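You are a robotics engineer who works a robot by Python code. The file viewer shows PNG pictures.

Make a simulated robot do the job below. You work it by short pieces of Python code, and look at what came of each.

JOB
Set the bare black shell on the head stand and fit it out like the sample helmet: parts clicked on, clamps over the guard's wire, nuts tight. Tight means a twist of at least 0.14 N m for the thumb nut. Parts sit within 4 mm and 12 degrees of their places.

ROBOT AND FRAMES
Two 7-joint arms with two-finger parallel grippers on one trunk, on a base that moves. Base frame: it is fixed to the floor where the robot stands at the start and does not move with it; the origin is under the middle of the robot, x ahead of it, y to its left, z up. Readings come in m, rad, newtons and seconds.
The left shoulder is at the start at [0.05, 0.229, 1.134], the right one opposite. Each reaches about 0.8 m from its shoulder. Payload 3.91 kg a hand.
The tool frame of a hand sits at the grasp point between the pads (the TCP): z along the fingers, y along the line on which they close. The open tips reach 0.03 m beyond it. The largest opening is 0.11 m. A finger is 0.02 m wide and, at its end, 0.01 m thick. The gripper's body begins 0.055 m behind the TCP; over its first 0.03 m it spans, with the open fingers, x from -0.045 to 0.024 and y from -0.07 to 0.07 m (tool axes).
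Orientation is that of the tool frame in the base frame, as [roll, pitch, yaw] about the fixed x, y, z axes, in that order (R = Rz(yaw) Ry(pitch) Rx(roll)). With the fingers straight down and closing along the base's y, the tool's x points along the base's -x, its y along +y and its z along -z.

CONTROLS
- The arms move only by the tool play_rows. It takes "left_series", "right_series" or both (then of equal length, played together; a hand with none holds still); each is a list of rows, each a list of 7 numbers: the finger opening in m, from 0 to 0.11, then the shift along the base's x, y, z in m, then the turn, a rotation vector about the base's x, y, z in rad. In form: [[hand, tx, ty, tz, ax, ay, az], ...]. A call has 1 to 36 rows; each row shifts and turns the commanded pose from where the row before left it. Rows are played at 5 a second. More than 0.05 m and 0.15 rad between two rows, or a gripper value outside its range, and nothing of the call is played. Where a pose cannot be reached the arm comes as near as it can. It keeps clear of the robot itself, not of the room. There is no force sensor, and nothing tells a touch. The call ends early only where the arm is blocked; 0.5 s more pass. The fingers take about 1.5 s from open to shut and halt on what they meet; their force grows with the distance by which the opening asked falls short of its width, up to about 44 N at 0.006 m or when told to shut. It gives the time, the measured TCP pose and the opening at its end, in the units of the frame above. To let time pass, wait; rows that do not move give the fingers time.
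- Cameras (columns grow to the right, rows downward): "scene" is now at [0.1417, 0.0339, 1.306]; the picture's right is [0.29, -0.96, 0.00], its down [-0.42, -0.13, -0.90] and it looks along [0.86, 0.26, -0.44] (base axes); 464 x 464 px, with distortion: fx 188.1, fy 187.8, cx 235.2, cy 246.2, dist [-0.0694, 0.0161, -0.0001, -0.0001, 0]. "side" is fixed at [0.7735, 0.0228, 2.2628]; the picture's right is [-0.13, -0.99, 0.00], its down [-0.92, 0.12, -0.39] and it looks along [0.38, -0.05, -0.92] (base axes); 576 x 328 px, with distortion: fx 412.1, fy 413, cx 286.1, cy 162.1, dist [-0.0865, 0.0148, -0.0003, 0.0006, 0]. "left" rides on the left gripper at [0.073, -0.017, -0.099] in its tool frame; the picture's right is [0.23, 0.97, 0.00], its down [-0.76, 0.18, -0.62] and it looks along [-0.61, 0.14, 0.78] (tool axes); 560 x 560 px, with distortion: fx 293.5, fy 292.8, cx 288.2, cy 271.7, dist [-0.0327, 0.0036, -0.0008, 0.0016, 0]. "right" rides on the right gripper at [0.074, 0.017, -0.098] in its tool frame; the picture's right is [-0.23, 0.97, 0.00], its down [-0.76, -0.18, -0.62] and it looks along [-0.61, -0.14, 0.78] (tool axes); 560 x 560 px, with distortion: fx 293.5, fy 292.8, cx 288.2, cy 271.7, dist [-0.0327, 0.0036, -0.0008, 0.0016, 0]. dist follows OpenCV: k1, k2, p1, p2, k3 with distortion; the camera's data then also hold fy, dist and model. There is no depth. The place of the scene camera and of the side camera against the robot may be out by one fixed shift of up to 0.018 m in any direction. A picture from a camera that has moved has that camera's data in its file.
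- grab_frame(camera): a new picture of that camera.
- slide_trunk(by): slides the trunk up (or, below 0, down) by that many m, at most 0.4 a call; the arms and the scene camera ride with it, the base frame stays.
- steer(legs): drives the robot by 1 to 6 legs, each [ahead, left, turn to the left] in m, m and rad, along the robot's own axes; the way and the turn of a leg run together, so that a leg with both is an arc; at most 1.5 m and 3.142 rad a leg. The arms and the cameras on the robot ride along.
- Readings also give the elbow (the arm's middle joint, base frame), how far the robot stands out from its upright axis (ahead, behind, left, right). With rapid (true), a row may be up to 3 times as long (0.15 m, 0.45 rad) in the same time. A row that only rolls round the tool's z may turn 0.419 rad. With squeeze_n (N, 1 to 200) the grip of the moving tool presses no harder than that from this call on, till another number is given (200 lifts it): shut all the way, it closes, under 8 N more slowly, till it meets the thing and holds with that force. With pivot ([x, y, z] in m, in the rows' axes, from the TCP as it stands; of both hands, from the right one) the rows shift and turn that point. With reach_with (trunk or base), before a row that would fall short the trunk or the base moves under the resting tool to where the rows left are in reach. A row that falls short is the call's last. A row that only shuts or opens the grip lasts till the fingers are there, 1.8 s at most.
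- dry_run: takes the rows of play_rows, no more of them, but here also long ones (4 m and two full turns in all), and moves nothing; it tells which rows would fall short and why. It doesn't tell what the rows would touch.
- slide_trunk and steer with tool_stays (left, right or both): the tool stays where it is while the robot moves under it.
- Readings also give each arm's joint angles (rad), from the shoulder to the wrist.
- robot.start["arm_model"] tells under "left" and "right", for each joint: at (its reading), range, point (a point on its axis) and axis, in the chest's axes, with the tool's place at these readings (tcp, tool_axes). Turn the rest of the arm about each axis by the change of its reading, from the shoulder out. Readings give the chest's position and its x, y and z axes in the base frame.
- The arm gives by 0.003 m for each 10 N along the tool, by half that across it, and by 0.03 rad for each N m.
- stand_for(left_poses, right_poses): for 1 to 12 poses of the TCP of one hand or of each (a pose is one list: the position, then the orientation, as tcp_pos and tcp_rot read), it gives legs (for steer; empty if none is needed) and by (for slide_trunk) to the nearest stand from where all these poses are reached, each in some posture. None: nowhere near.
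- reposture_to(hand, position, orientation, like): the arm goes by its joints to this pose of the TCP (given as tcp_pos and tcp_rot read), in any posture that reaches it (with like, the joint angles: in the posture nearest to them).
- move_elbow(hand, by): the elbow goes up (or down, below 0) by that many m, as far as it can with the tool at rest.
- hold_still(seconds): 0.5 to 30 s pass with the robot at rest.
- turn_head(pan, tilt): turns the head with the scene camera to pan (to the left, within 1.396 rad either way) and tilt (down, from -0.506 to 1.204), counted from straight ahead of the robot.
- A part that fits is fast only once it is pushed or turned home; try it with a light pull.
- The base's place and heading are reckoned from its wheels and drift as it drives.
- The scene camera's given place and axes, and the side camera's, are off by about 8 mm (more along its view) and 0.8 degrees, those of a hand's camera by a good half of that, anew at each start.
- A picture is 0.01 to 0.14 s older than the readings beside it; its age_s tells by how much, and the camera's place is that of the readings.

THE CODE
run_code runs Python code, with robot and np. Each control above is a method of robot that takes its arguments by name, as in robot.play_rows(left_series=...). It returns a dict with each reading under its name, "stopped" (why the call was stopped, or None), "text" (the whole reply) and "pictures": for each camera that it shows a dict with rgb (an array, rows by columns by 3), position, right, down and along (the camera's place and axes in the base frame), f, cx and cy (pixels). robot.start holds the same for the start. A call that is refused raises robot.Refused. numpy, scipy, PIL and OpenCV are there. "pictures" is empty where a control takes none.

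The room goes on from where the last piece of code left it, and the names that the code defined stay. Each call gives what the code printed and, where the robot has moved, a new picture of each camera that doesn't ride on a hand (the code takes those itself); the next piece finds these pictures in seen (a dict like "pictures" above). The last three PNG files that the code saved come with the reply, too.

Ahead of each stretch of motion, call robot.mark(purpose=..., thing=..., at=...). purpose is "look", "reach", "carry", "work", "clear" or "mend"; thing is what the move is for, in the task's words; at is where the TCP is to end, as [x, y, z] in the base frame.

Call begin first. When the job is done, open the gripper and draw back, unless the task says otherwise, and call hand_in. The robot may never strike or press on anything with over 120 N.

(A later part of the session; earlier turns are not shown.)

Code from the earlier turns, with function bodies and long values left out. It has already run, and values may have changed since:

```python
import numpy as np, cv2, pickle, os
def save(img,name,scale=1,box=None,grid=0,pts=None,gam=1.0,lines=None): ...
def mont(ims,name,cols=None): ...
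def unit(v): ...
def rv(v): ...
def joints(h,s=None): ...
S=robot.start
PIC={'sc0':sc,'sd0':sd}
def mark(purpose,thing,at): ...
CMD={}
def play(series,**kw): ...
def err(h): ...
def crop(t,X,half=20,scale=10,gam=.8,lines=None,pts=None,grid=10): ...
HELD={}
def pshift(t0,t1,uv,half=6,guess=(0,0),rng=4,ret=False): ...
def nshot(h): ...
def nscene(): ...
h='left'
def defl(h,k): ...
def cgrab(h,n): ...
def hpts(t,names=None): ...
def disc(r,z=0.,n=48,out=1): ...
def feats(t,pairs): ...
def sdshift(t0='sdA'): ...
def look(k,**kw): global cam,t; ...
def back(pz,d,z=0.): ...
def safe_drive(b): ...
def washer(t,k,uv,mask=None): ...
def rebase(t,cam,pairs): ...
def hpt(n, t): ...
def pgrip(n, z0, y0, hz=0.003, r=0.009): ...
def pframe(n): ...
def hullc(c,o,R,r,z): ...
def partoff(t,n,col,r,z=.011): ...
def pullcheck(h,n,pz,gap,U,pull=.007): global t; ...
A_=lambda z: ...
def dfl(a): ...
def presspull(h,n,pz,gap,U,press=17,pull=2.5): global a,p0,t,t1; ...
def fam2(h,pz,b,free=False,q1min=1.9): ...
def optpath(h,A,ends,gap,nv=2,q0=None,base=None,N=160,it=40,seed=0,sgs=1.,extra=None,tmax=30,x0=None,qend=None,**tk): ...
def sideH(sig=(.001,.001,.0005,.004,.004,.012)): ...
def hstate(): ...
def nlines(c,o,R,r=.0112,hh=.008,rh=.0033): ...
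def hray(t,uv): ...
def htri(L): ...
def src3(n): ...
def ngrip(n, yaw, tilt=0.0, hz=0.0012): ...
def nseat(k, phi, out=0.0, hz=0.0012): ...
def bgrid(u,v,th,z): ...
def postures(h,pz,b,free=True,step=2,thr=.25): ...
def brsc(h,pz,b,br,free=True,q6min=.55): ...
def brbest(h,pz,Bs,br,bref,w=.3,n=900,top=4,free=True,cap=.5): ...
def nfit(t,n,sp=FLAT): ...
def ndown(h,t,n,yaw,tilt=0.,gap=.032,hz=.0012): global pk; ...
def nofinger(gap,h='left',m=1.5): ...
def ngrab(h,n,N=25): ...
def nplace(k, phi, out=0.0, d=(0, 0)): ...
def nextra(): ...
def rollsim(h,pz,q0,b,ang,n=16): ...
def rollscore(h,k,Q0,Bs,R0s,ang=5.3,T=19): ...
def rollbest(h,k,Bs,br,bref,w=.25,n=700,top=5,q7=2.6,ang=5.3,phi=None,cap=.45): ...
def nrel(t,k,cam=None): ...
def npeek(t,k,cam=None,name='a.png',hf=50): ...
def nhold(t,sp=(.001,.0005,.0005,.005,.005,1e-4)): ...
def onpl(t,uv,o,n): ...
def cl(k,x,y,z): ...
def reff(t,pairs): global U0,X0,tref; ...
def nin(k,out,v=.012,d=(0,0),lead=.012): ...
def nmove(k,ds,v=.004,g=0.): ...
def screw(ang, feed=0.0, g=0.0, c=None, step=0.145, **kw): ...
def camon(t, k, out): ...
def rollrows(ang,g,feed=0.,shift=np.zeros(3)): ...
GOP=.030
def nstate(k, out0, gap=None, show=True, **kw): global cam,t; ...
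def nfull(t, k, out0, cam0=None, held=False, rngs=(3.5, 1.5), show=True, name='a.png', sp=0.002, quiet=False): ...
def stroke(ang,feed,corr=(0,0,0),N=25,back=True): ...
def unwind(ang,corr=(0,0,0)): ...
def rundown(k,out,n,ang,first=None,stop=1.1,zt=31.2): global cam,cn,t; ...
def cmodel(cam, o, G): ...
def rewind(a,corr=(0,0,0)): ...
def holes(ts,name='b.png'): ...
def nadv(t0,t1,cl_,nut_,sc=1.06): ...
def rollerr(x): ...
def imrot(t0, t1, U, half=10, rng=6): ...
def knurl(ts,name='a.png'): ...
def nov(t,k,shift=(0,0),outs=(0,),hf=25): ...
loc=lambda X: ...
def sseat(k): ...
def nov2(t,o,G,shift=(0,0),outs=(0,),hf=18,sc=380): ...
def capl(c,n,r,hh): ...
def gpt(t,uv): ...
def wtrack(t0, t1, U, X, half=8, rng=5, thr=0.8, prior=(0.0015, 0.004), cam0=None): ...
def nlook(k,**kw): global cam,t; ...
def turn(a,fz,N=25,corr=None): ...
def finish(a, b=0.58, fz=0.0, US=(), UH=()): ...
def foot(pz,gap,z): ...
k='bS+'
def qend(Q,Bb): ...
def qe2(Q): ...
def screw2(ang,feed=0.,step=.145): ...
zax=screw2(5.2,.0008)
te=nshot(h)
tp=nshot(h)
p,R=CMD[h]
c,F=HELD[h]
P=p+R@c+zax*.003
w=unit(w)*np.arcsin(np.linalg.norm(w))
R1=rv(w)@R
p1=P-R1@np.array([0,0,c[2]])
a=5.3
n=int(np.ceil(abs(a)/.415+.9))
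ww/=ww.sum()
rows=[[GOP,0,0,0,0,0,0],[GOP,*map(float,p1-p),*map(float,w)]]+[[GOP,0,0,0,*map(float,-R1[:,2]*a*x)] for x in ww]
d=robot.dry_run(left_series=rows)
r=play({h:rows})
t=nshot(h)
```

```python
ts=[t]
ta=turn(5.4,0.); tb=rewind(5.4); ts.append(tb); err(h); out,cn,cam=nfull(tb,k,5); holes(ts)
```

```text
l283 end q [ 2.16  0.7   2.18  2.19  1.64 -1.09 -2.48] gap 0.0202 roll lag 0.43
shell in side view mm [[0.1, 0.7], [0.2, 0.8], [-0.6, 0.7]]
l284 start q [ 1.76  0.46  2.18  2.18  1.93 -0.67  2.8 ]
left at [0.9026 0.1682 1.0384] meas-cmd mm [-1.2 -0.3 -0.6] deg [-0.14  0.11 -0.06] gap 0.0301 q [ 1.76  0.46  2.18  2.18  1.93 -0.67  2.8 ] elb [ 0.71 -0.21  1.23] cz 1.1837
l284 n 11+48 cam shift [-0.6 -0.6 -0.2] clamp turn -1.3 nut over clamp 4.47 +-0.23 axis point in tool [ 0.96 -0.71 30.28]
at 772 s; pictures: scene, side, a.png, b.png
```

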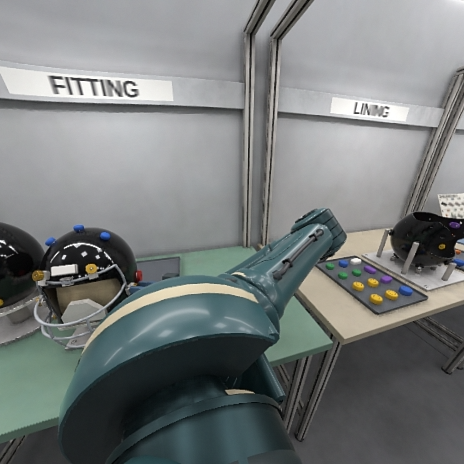

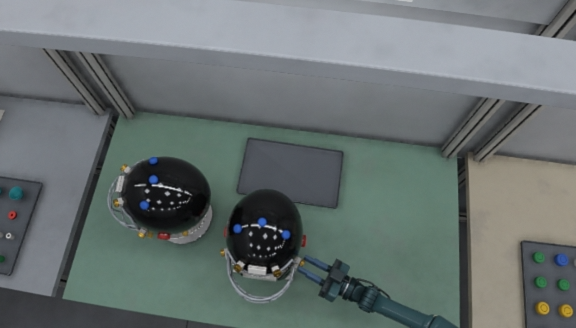

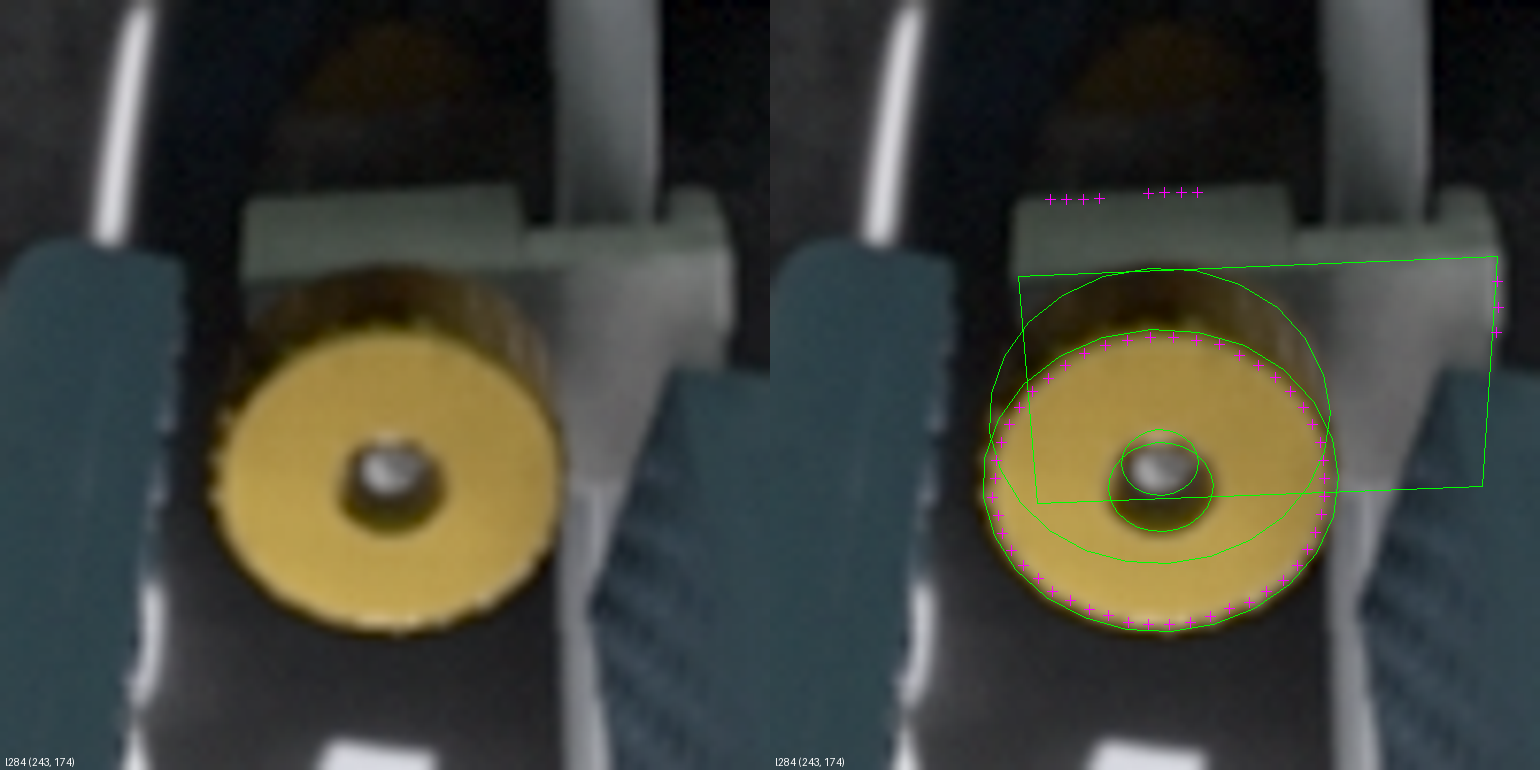

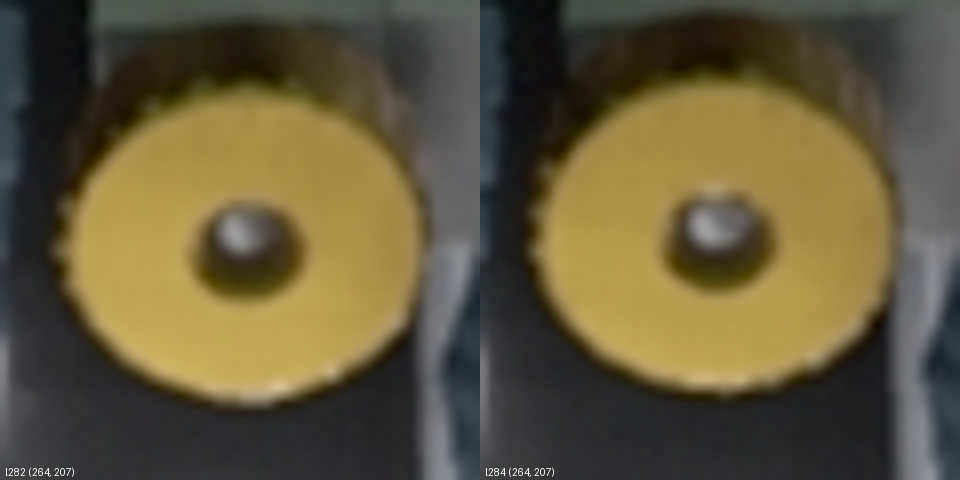

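```python
ta=turn(5.5,.3); tb=rewind(5.5); ts.append(tb); err(h); out,cn,cam=nfull(tb,k,3.9); holes(ts)
```

```text
l285 end q [ 2.15  0.7   2.2   2.18  1.65 -1.09 -2.58] gap 0.0212 roll lag 0.04
shell in side view mm [[0.0, -0.0], [0.2, -0.1], [-0.4, -0.2]]
l286 start q [ 1.79  0.48  2.18  2.18  1.9  -0.71  2.82]
left at [0.902  0.1697 1.0389] meas-cmd mm [-1.9  0.9 -0.1] deg [ 0.03 -0.04  0.2 ] gap 0.0301 q [ 1.79  0.48  2.18  2.18  1.9  -0.71  2.82] elb [ 0.72 -0.2   1.23] cz 1.1836
l286 n 5+48 cam shift [ 0.4  0.4 -0.2] clamp turn -2.3 nut over clamp 4.24 +-0.40 axis point in tool [ 0.21 -1.68 29.31]
at 780 s; pictures: scene, side, a.png, b.png
```

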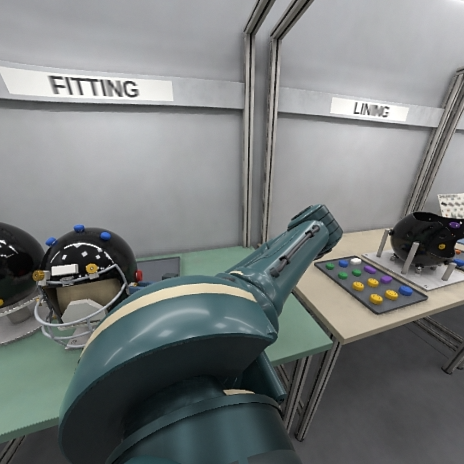

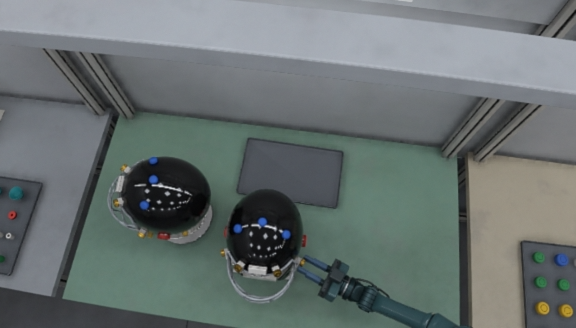

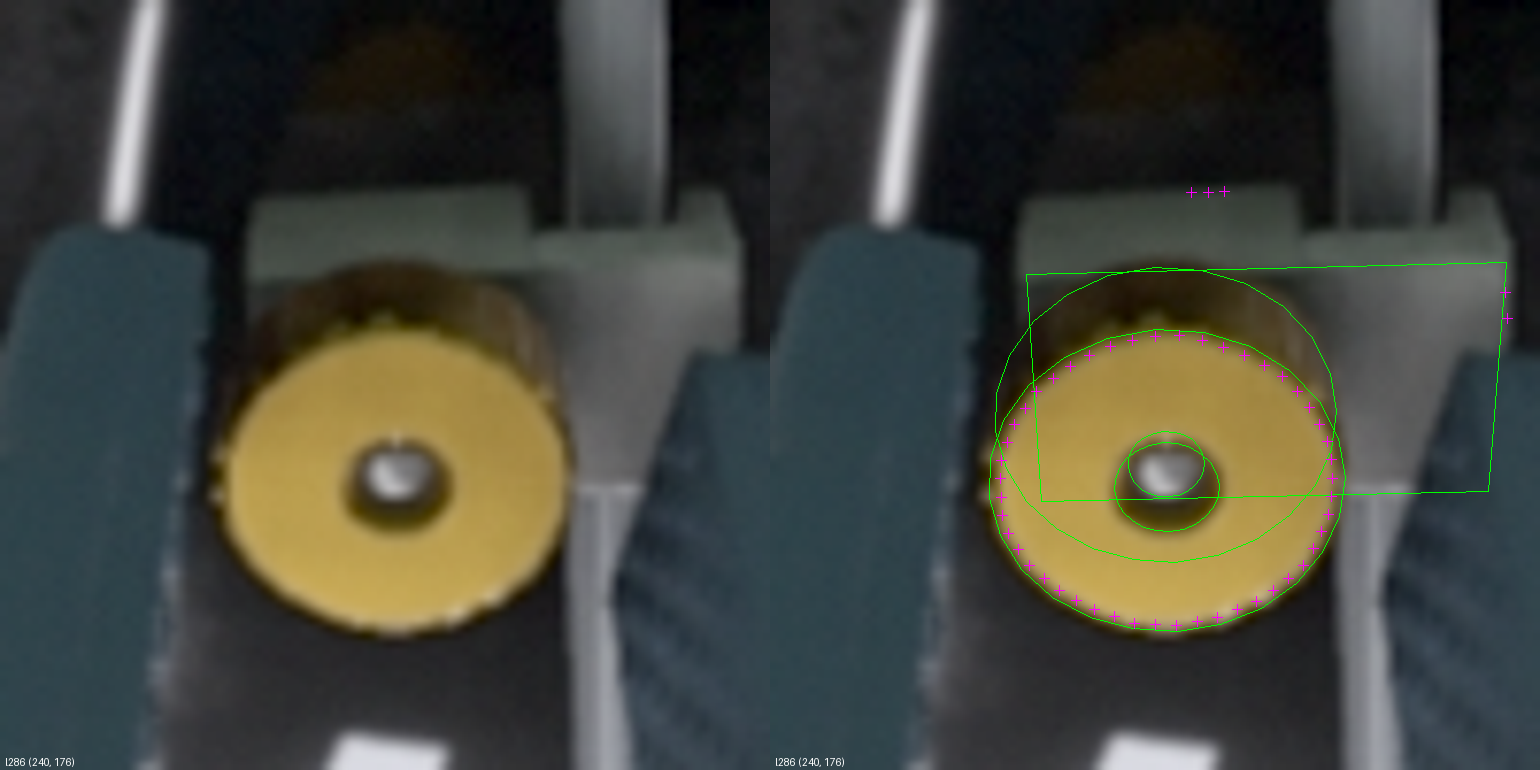

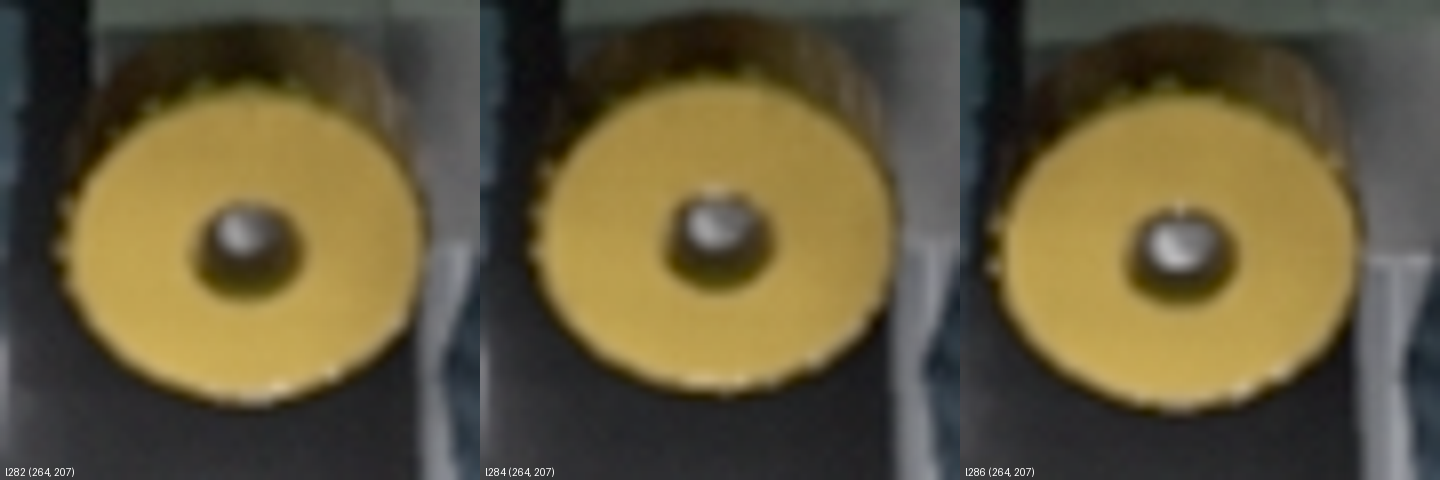

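```python
ta=turn(5.5,0.,corr=(0.2,-1.0,-.8)); tb=rewind(5.5); ts.append(tb); err(h); out,cn,cam=nfull(tb,k,3.); holes(ts)
```

```text
l287 end q [ 2.17  0.72  2.2   2.18  1.64 -1.11 -2.58] gap 0.0206 roll lag 0.27
shell in side view mm [[0.1, -0.2], [0.2, -0.2], [-0.4, -0.3]]
l288 start q [ 1.82  0.5   2.19  2.17  1.88 -0.74  2.83]
left at [0.9022 0.1666 1.0363] meas-cmd mm [-2.2 -1.1 -2.2] deg [-0.1   0.02  0.16] gap 0.0297 q [ 1.82  0.5   2.19  2.17  1.88 -0.74  2.83] elb [ 0.72 -0.2   1.24] cz 1.1848
l288 n 13+48 cam shift [-0.5  0.1  1.1] clamp turn -1.3 nut over clamp 3.42 +-0.22 axis point in tool [-0.79  0.24 31.34]
at 788 s; pictures: scene, side, a.png, b.png
```

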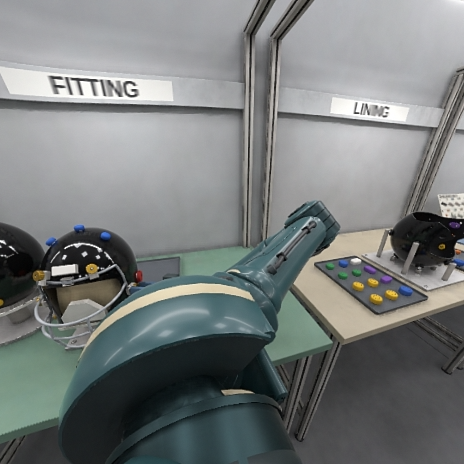

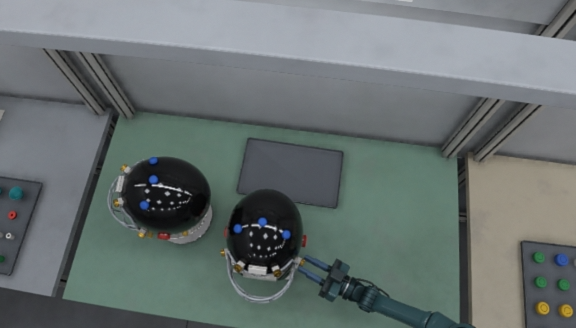

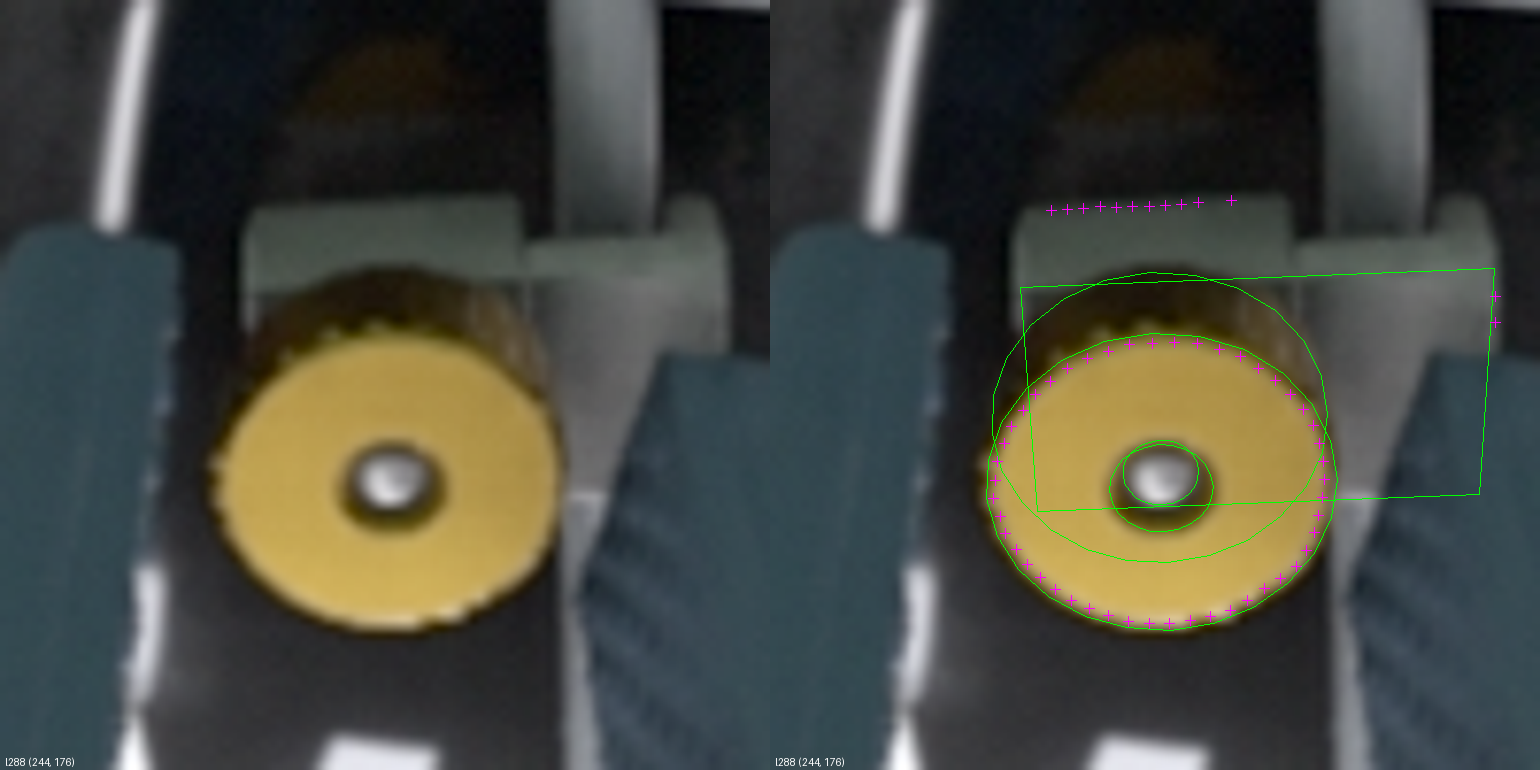

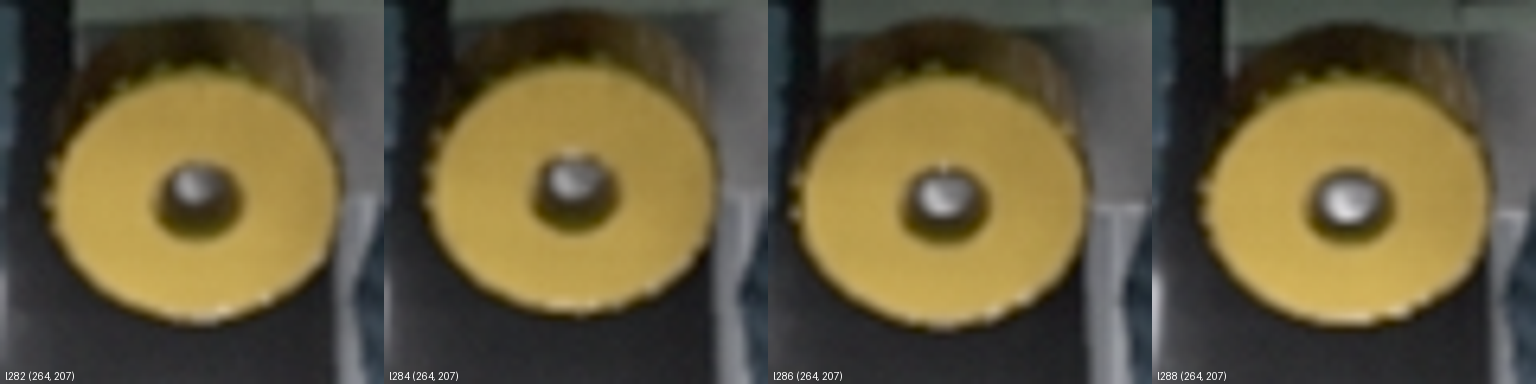

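```python
for i in range(205,289):
    x='l%d'%i
    if x in PIC:
        s=PIC[x]['S']; kq=[kk for kk in s if 'left' in kk and 'joint' in kk][0]
        print(x,'%.0f'%s.get('time',s.get('t',0)) if isinstance(s.get('time',s.get('t',0)),(int,float)) else '', 'gap %.4f'%s['left_finger_gap'],'q7 %.2f'%s[kq][6],np.round(s['left_tcp_pos'],3))
```

```text
l205 0 gap 0.0299 q7 2.48 [0.922 0.16  1.153]
l206 0 gap 0.0201 q7 -2.40 [0.921 0.16  1.154]
l207 0 gap 0.0305 q7 2.49 [0.921 0.16  1.154]
l208 0 gap 0.0202 q7 -2.70 [0.92  0.159 1.154]
l209 0 gap 0.0301 q7 2.78 [0.92  0.159 1.154]
l210 0 gap 0.0209 q7 -2.70 [0.92  0.159 1.155]
l211 0 gap 0.0296 q7 2.78 [0.92  0.16  1.154]
l212 0 gap 0.0201 q7 -2.70 [0.92  0.16  1.154]
l213 0 gap 0.0302 q7 2.79 [0.921 0.159 1.156]
l214 0 gap 0.0201 q7 -2.69 [0.92  0.16  1.155]
l215 0 gap 0.0201 q7 -2.69 [0.92  0.16  1.155]
l216 0 gap 0.0305 q7 -2.69 [0.92  0.16  1.155]
l217 0 gap 0.0305 q7 -2.13 [0.921 0.159 1.154]
l218 0 gap 0.0201 q7 -2.69 [0.921 0.16  1.154]
l219 0 gap 0.0302 q7 -2.70 [0.921 0.159 1.154]
l220 0 gap 0.0302 q7 -0.98 [0.885 0.042 1.302]
l221 0 gap 0.0302 q7 -0.98 [ 1.229 -0.108  1.301]
l222 0 gap 0.0302 q7 0.80 [ 1.215 -0.163  0.965]
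l223 0 gap 0.0302 q7 0.80 [ 1.212 -0.162  0.917]
l224 0 gap 0.0210 q7 0.80 [ 1.212 -0.162  0.917]
l225 0 gap 0.0210 q7 0.69 [1.136 0.334 1.331]
l226 0 gap 0.0210 q7 2.10 [1.003 0.251 1.037]
l227 0 gap 0.0210 q7 2.11 [1.008 0.218 1.038]
l228 0 gap 0.0210 q7 2.11 [1.007 0.216 1.038]
l229 0 gap 0.0210 q7 2.10 [1.006 0.212 1.038]
l230 0 gap 0.0210 q7 2.10 [1.006 0.211 1.038]
l231 0 gap 0.0210 q7 -0.67 [1.007 0.212 1.037]
l232 0 gap 0.0210 q7 -0.67 [1.008 0.211 1.038]
l233 0 gap 0.0301 q7 2.81 [1.007 0.21  1.038]
l234 0 gap 0.0200 q7 -0.67 [1.008 0.211 1.038]
l235 0 gap 0.0303 q7 2.81 [1.009 0.21  1.037]
l236 0 gap 0.0211 q7 -0.67 [1.006 0.208 1.038]
l237 0 gap 0.0297 q7 2.81 [1.006 0.208 1.037]
l238 0 gap 0.0201 q7 -0.67 [1.007 0.206 1.038]
l239 0 gap 0.0300 q7 2.81 [1.007 0.208 1.037]
l240 0 gap 0.0211 q7 -0.67 [1.006 0.207 1.037]
l241 0 gap 0.0299 q7 2.81 [1.007 0.208 1.038]
l242 0 gap 0.0203 q7 -0.67 [1.006 0.206 1.038]
l243 0 gap 0.0303 q7 2.81 [1.008 0.209 1.036]
l244 0 gap 0.0208 q7 -0.67 [1.008 0.208 1.038]
l245 0 gap 0.0299 q7 2.81 [1.009 0.207 1.038]
l246 0 gap 0.0204 q7 -0.09 [1.007 0.208 1.038]
l247 0 gap 0.0204 q7 -0.67 [1.008 0.206 1.037]
l248 0 gap 0.0304 q7 -0.67 [1.009 0.208 1.036]
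l249 0 gap 0.0304 q7 1.13 [1.103 0.233 1.265]
l250 0 gap 0.0304 q7 1.13 [ 1.132 -0.082  1.264]
l251 0 gap 0.0304 q7 1.46 [ 1.186 -0.204  0.966]
l252 0 gap 0.0304 q7 1.48 [ 1.187 -0.203  0.915]
l253 0 gap 0.0204 q7 1.48 [ 1.187 -0.203  0.916]
l254 0 gap 0.0203 q7 2.02 [ 0.849 -0.068  1.224]
l255 0 gap 0.0203 q7 2.54 [0.845 0.017 1.172]
l256 0 gap 0.0203 q7 2.51 [0.869 0.021 1.156]
l257 0 gap 0.0203 q7 2.51 [0.875 0.023 1.156]
l258 0 gap 0.0203 q7 2.49 [0.876 0.022 1.154]
l259 0 gap 0.0201 q7 -2.69 [0.877 0.023 1.154]
l260 0 gap 0.0301 q7 2.80 [0.879 0.024 1.153]
l261 0 gap 0.0211 q7 -2.71 [0.878 0.024 1.153]
l262 0 gap 0.0298 q7 2.78 [0.879 0.023 1.154]
l263 0 gap 0.0202 q7 -2.71 [0.879 0.024 1.153]
l264 0 gap 0.0301 q7 2.78 [0.877 0.022 1.152]
l265 0 gap 0.0210 q7 -2.72 [0.877 0.023 1.153]
l266 0 gap 0.0299 q7 2.76 [0.878 0.023 1.153]
l267 0 gap 0.0203 q7 0.04 [0.878 0.023 1.153]
l268 0 gap 0.0203 q7 -0.42 [0.878 0.023 1.154]
l269 0 gap 0.0303 q7 -0.41 [0.876 0.021 1.154]
l270 0 gap 0.0303 q7 1.35 [0.916 0.157 1.303]
l271 0 gap 0.0303 q7 1.35 [ 1.212 -0.366  1.303]
l272 0 gap 0.0303 q7 2.64 [ 1.314 -0.239  0.961]
l273 0 gap 0.0303 q7 2.70 [ 1.317 -0.241  0.916]
l274 0 gap 0.0209 q7 2.70 [ 1.317 -0.241  0.916]
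l275 0 gap 0.0209 q7 2.47 [ 1.144 -0.164  1.041]
l276 0 gap 0.0209 q7 2.58 [ 0.891 -0.099  1.038]
l277 0 gap 0.0209 q7 2.64 [ 0.91  -0.078  1.034]
l278 0 gap 0.0209 q7 2.65 [ 0.911 -0.075  1.036]
l279 0 gap 0.0209 q7 2.66 [ 0.914 -0.071  1.036]
l280 0 gap 0.0209 q7 -2.41 [ 0.917 -0.07   1.036]
l281 0 gap 0.0209 q7 -2.42 [ 0.917 -0.07   1.036]
l282 0 gap 0.0295 q7 2.79 [ 0.915 -0.072  1.037]
l283 0 gap 0.0202 q7 -2.48 [ 0.915 -0.069  1.038]
l284 0 gap 0.0301 q7 2.80 [ 0.916 -0.07   1.038]
l285 0 gap 0.0212 q7 -2.58 [ 0.916 -0.069  1.039]
l286 0 gap 0.0301 q7 2.82 [ 0.915 -0.068  1.039]
l287 0 gap 0.0206 q7 -2.58 [ 0.915 -0.07   1.038]
l288 0 gap 0.0297 q7 2.83 [ 0.915 -0.071  1.036]
at 788 s; pictures: none, as the robot has not moved
```

```python
def ncen(x):
    im=PIC[x]['rgb'].astype(float); m=(im[...,0]>130)&(im[...,0]>1.7*im[...,2])&(im[...,1]>100); m[:210]=0; m[270:]=0; m[:,:262]=0; m[:,325:]=0
    cs=cv2.findContours(m.astype(np.uint8),cv2.RETR_EXTERNAL,cv2.CHAIN_APPROX_NONE)[0]; c_=max(cs,key=cv2.contourArea); return np.array(cv2.fitEllipse(c_)[0])
L=['l235','l237','l239','l241','l243','l245','l248','l260','l262','l264','l266','l269','l269','l269','l282','l284','l286','l288']
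mont([crop(x,ncen(x),13,8.3,.8,grid=0) for x in L],'a.png',cols=7)
```

```text
at 788 s; pictures: a.png
```

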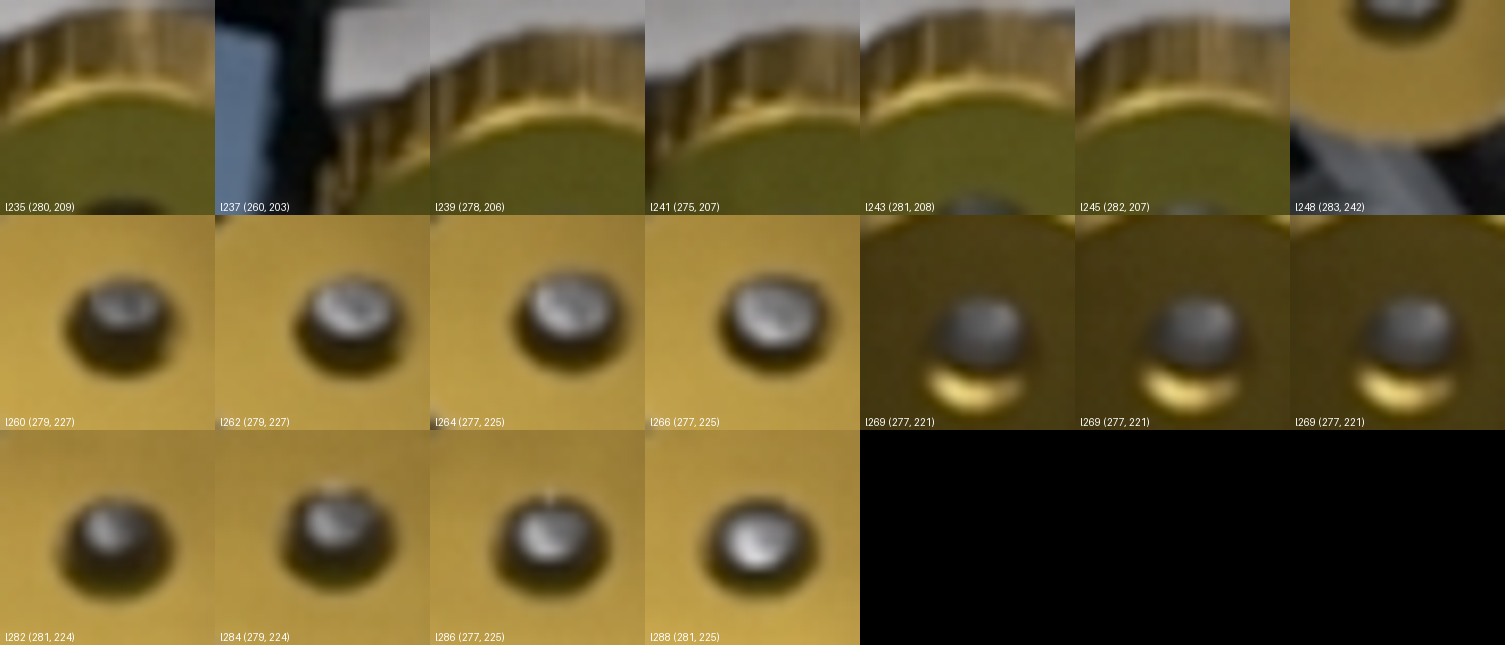

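```python
t0=turn(4.75,0.); err(h); print(rollerr(t0).round(2))
mont([save(PIC[t0],None,1.35),crop(t0,(294,225),50,7.5,.7,grid=0)],'a.png')
```

```text
l289 end q [ 2.15  0.7   2.2   2.18  1.65 -1.09 -1.83] gap 0.0203 roll lag 0.43
shell in side view mm [[0.1, -0.2], [0.1, -0.3], [-0.1, -0.3]]
left at [0.9028 0.1682 1.0383] meas-cmd mm [-1.6  0.5 -0.2] deg [ 0.16  0.4  -0.19] gap 0.0203 q [ 2.15  0.7   2.2   2.18  1.65 -1.09 -1.83] elb [ 0.77 -0.13  1.3 ] cz 1.1878
[0.05 0.19 0.43]
at 792 s; pictures: scene, side, a.png
```

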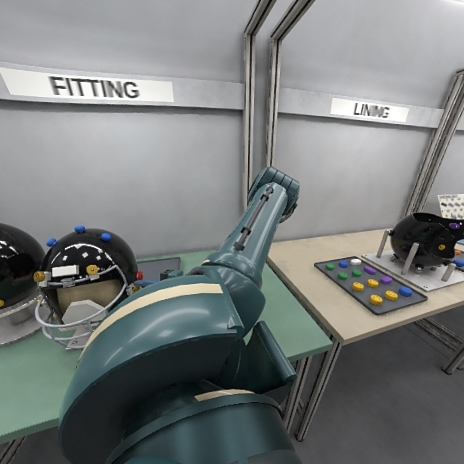

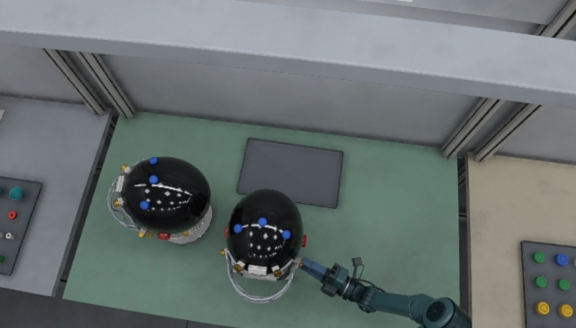

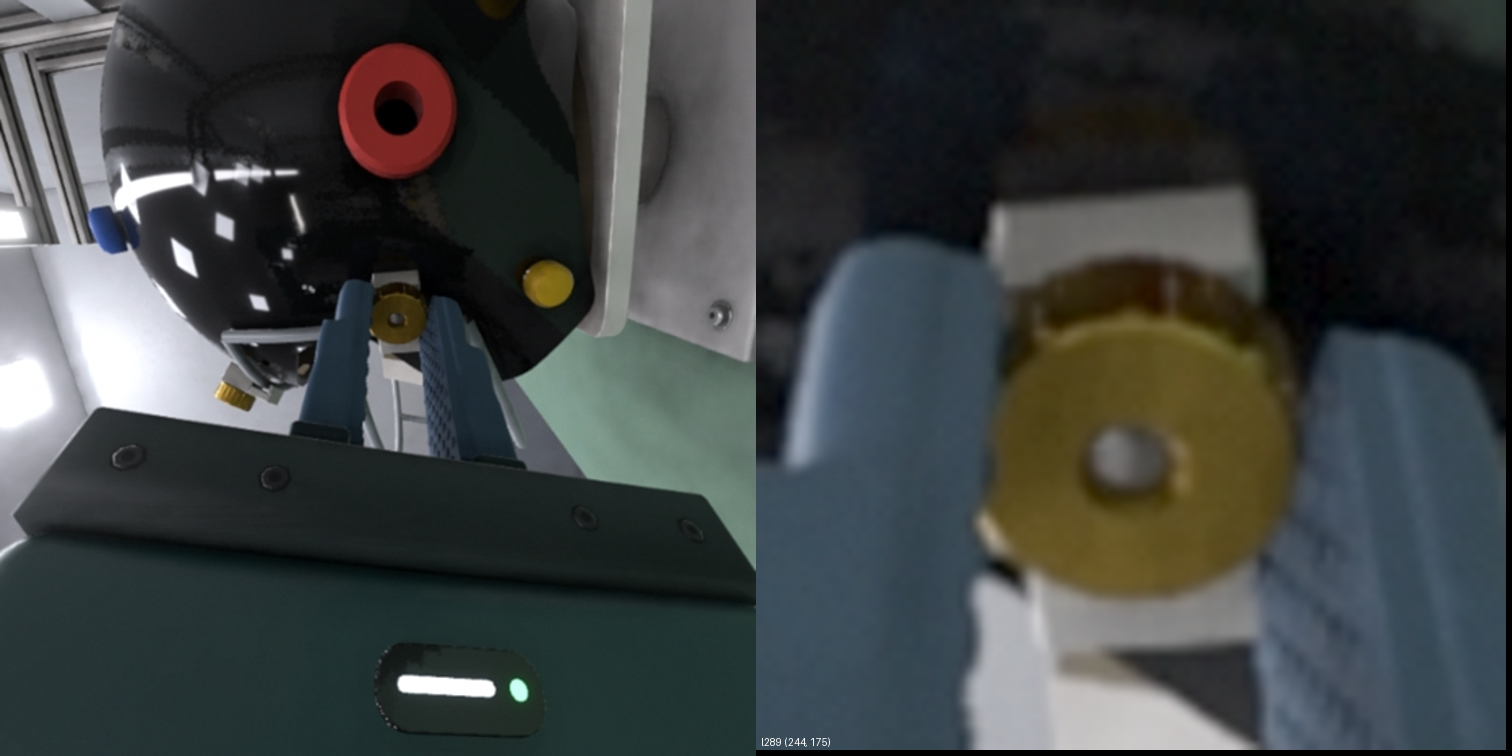

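```python
sc0=nscene() if False else None
screw(.22,0.,step=.075,squeeze_n=200); tf=nshot(h); sdshift(); print(rollerr(tf).round(2))
mont([save(PIC[t0],None,1.35),save(PIC[tf],None,1.35)],'a.png')
mont([crop(t0,(294,225),50,7.5,.7,grid=0),crop(tf,(294,225),50,7.5,.7,grid=0)],'b.png')
```

```text
left at [0.9029 0.1681 1.0385] meas-cmd mm [-1.5  0.3 -0. ] deg [-0.38 -0.43  0.22] gap 0.0201 q [ 2.15  0.7   2.2   2.17  1.66 -1.09 -2.05] elb [ 0.77 -0.13  1.3 ] cz 1.1876
shell in side view mm [[0.1, -0.2], [0.2, -0.3], [-0.1, -0.4]]
[-0.27 -0.1  -0.54]
at 794 s; pictures: scene, side, a.png, b.png
```

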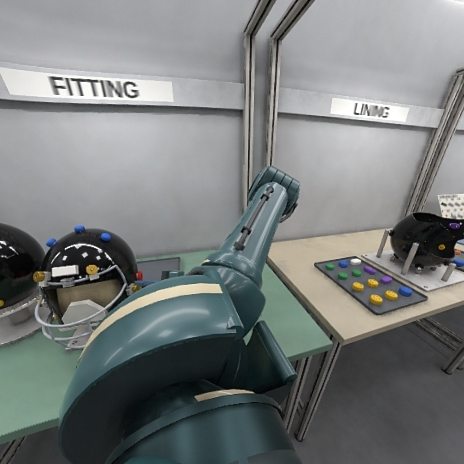

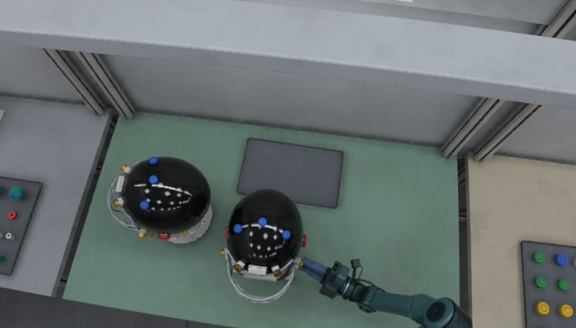

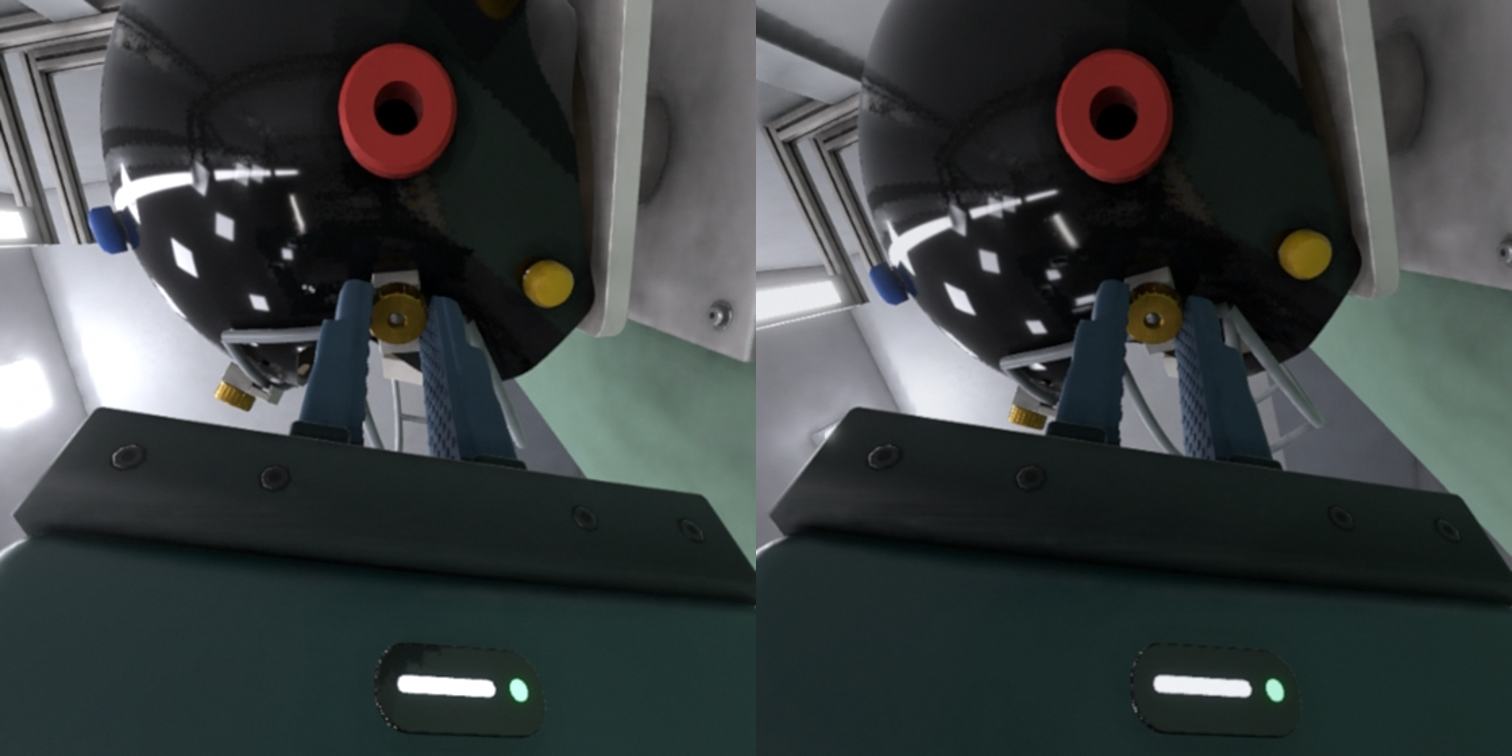

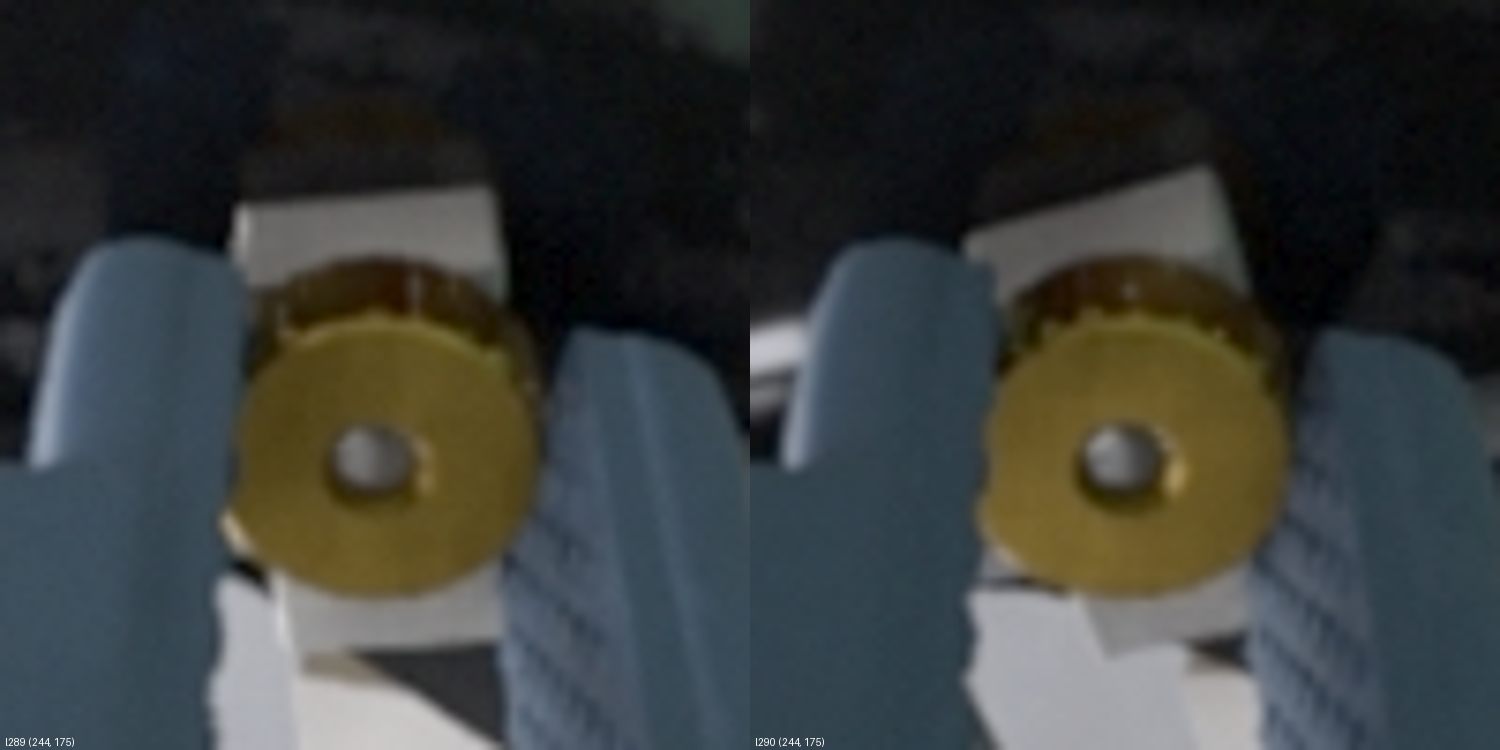

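```python
tf0=tf
screw(.25,0.,step=.085,squeeze_n=200); tf=nshot(h); sdshift(); print(rollerr(tf).round(2))
mont([save(PIC[tf0],None,1.35),save(PIC[tf],None,1.35)],'a.png')
mont([crop(tf0,(294,225),50,7.5,.7,grid=0),crop(tf,(294,225),50,7.5,.7,grid=0)],'b.png')
```

```text
left at [0.9028 0.1681 1.0385] meas-cmd mm [-1.6  0.3 -0. ] deg [-0.14 -0.09  0.04] gap 0.0207 q [ 2.17  0.71  2.2   2.18  1.65 -1.1  -2.3 ] elb [ 0.77 -0.13  1.31] cz 1.1865
shell in side view mm [[0.1, -0.3], [0.2, -0.4], [-0.1, -0.4]]
[-0.1   0.03 -0.14]
at 795 s; pictures: scene, side, a.png, b.png
```

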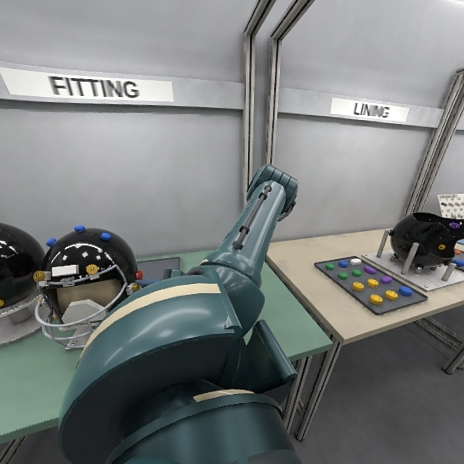

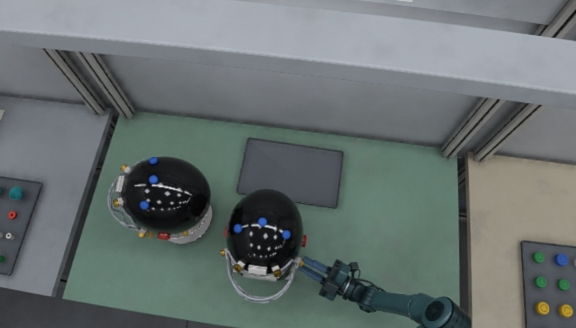

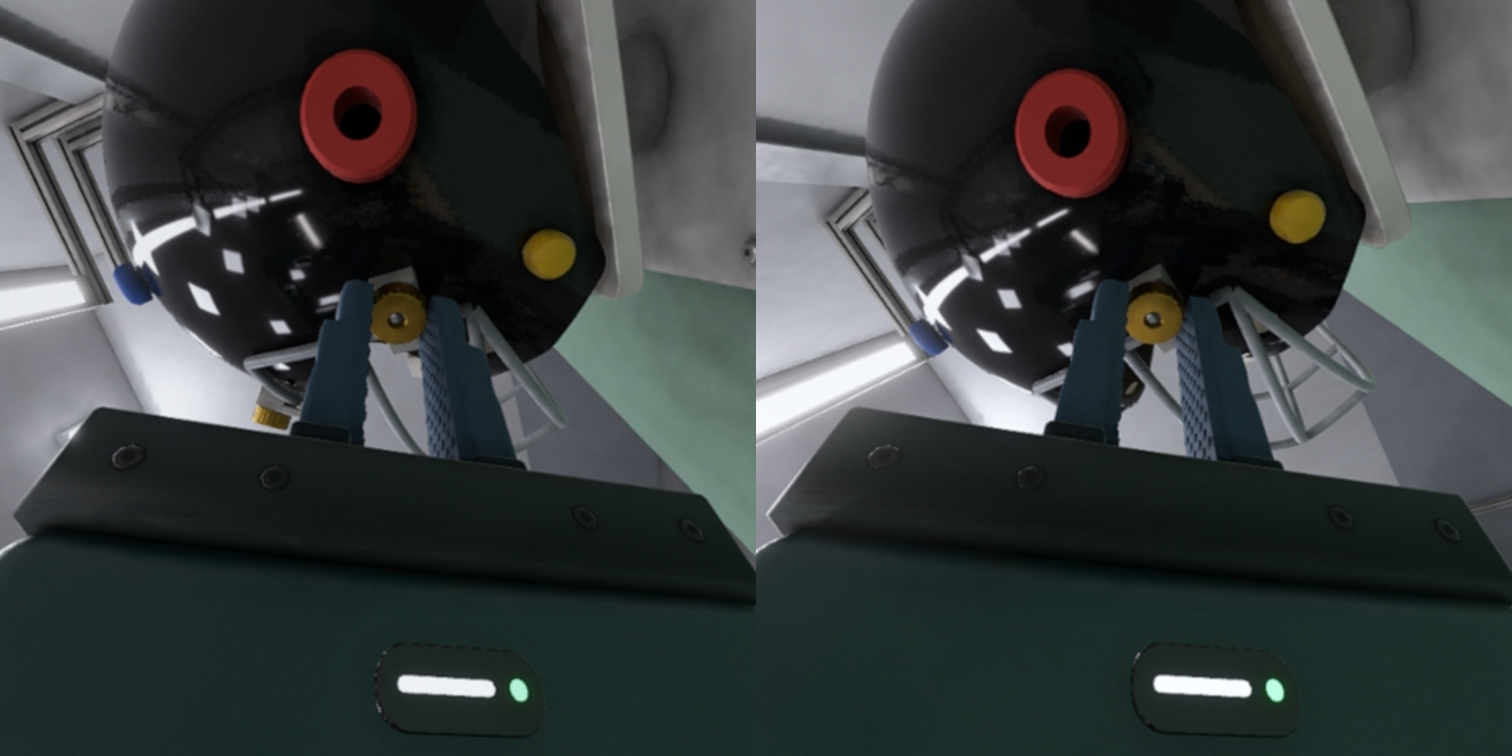

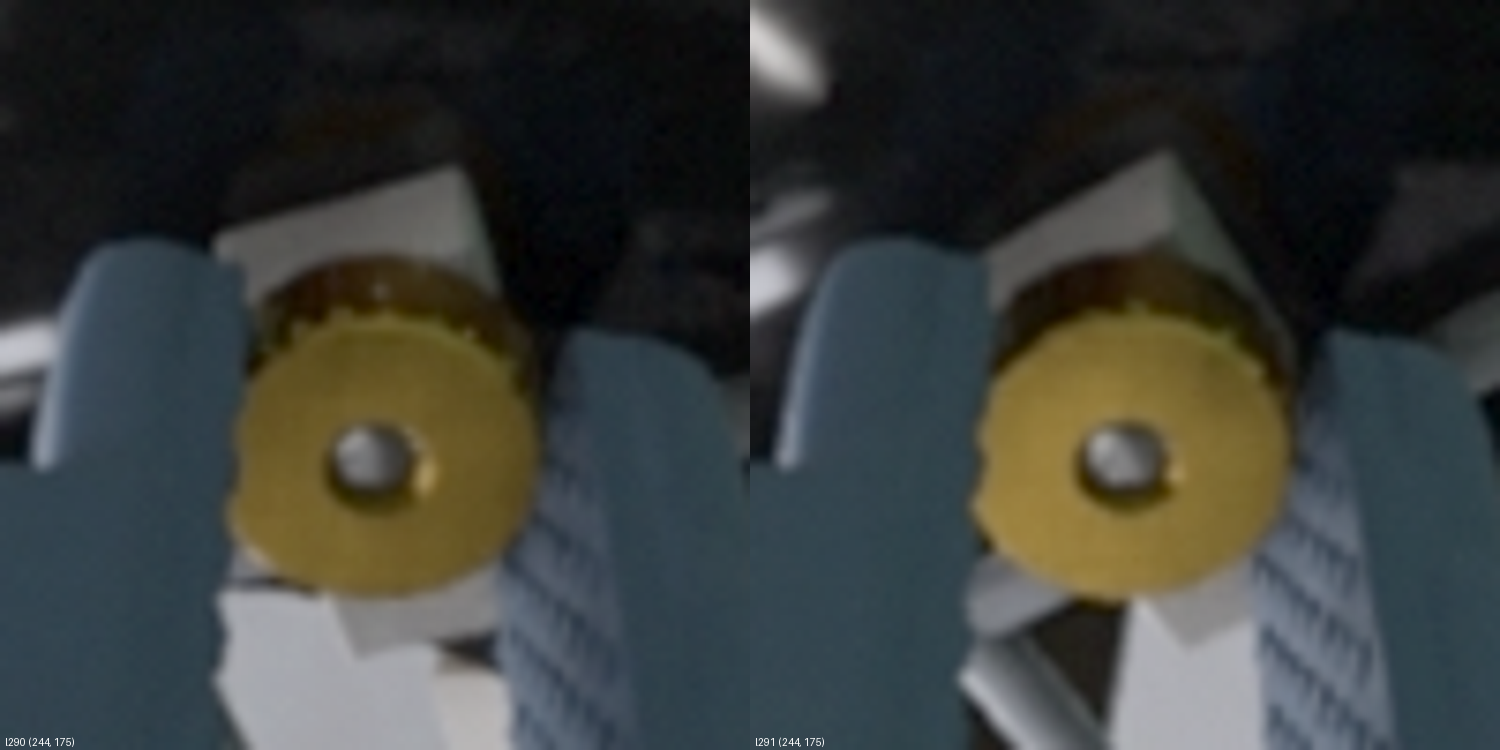

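```python
play({h:[[GOP,0,0,0,0,0,0]]}); to=nshot(h); sdshift()
print('roll lag shut',rollerr(tf).round(2),'open',rollerr(to).round(2))
US=[(466,178),(58,161),(76,143),(112,255),(484,150),(540,378),(500,30),(440,218)]
UH=[(232,98),(400,160),(128,250),(457,285),(405,325)]
print('fixed',imrot(tf,to,US).round(2)); print('shell',imrot(tf,to,UH).round(2))
mont([save(PIC[tf],None,1.35),save(PIC[to],None,1.35)],'a.png')
out,cn,cam=nfull(to,k,2.,name='b.png')
```

```text
shell in side view mm [[0.1, -0.2], [0.2, -0.3], [-0.2, -0.4]]
roll lag shut [-0.1   0.03 -0.14] open [-0.1   0.03 -0.14]
[-0.7 -0.8] [1.2 0.5] [1.2 0.6] [1.2 0.1] [-0.8 -0.8] [-0.2 -0.1] [ 1.5 -2.3] [-0.1 -1.2] 
fixed [-0.03 -0.06  0.14]
[0.6 0.3] [ 1.2 -1.1] [ 1.2 -0.2] [ 0.1 -1.1] [ 0.5 -1. ] 
shell [ 0.01 -0.11  0.17]
l292 n 21+46 cam shift [-0.1 -0.1  0.2] clamp turn 0.4 nut over clamp 2.27 +-0.20 axis point in tool [-0.02  0.01 33.3 ]
at 795 s; pictures: scene, side, a.png, b.png
```

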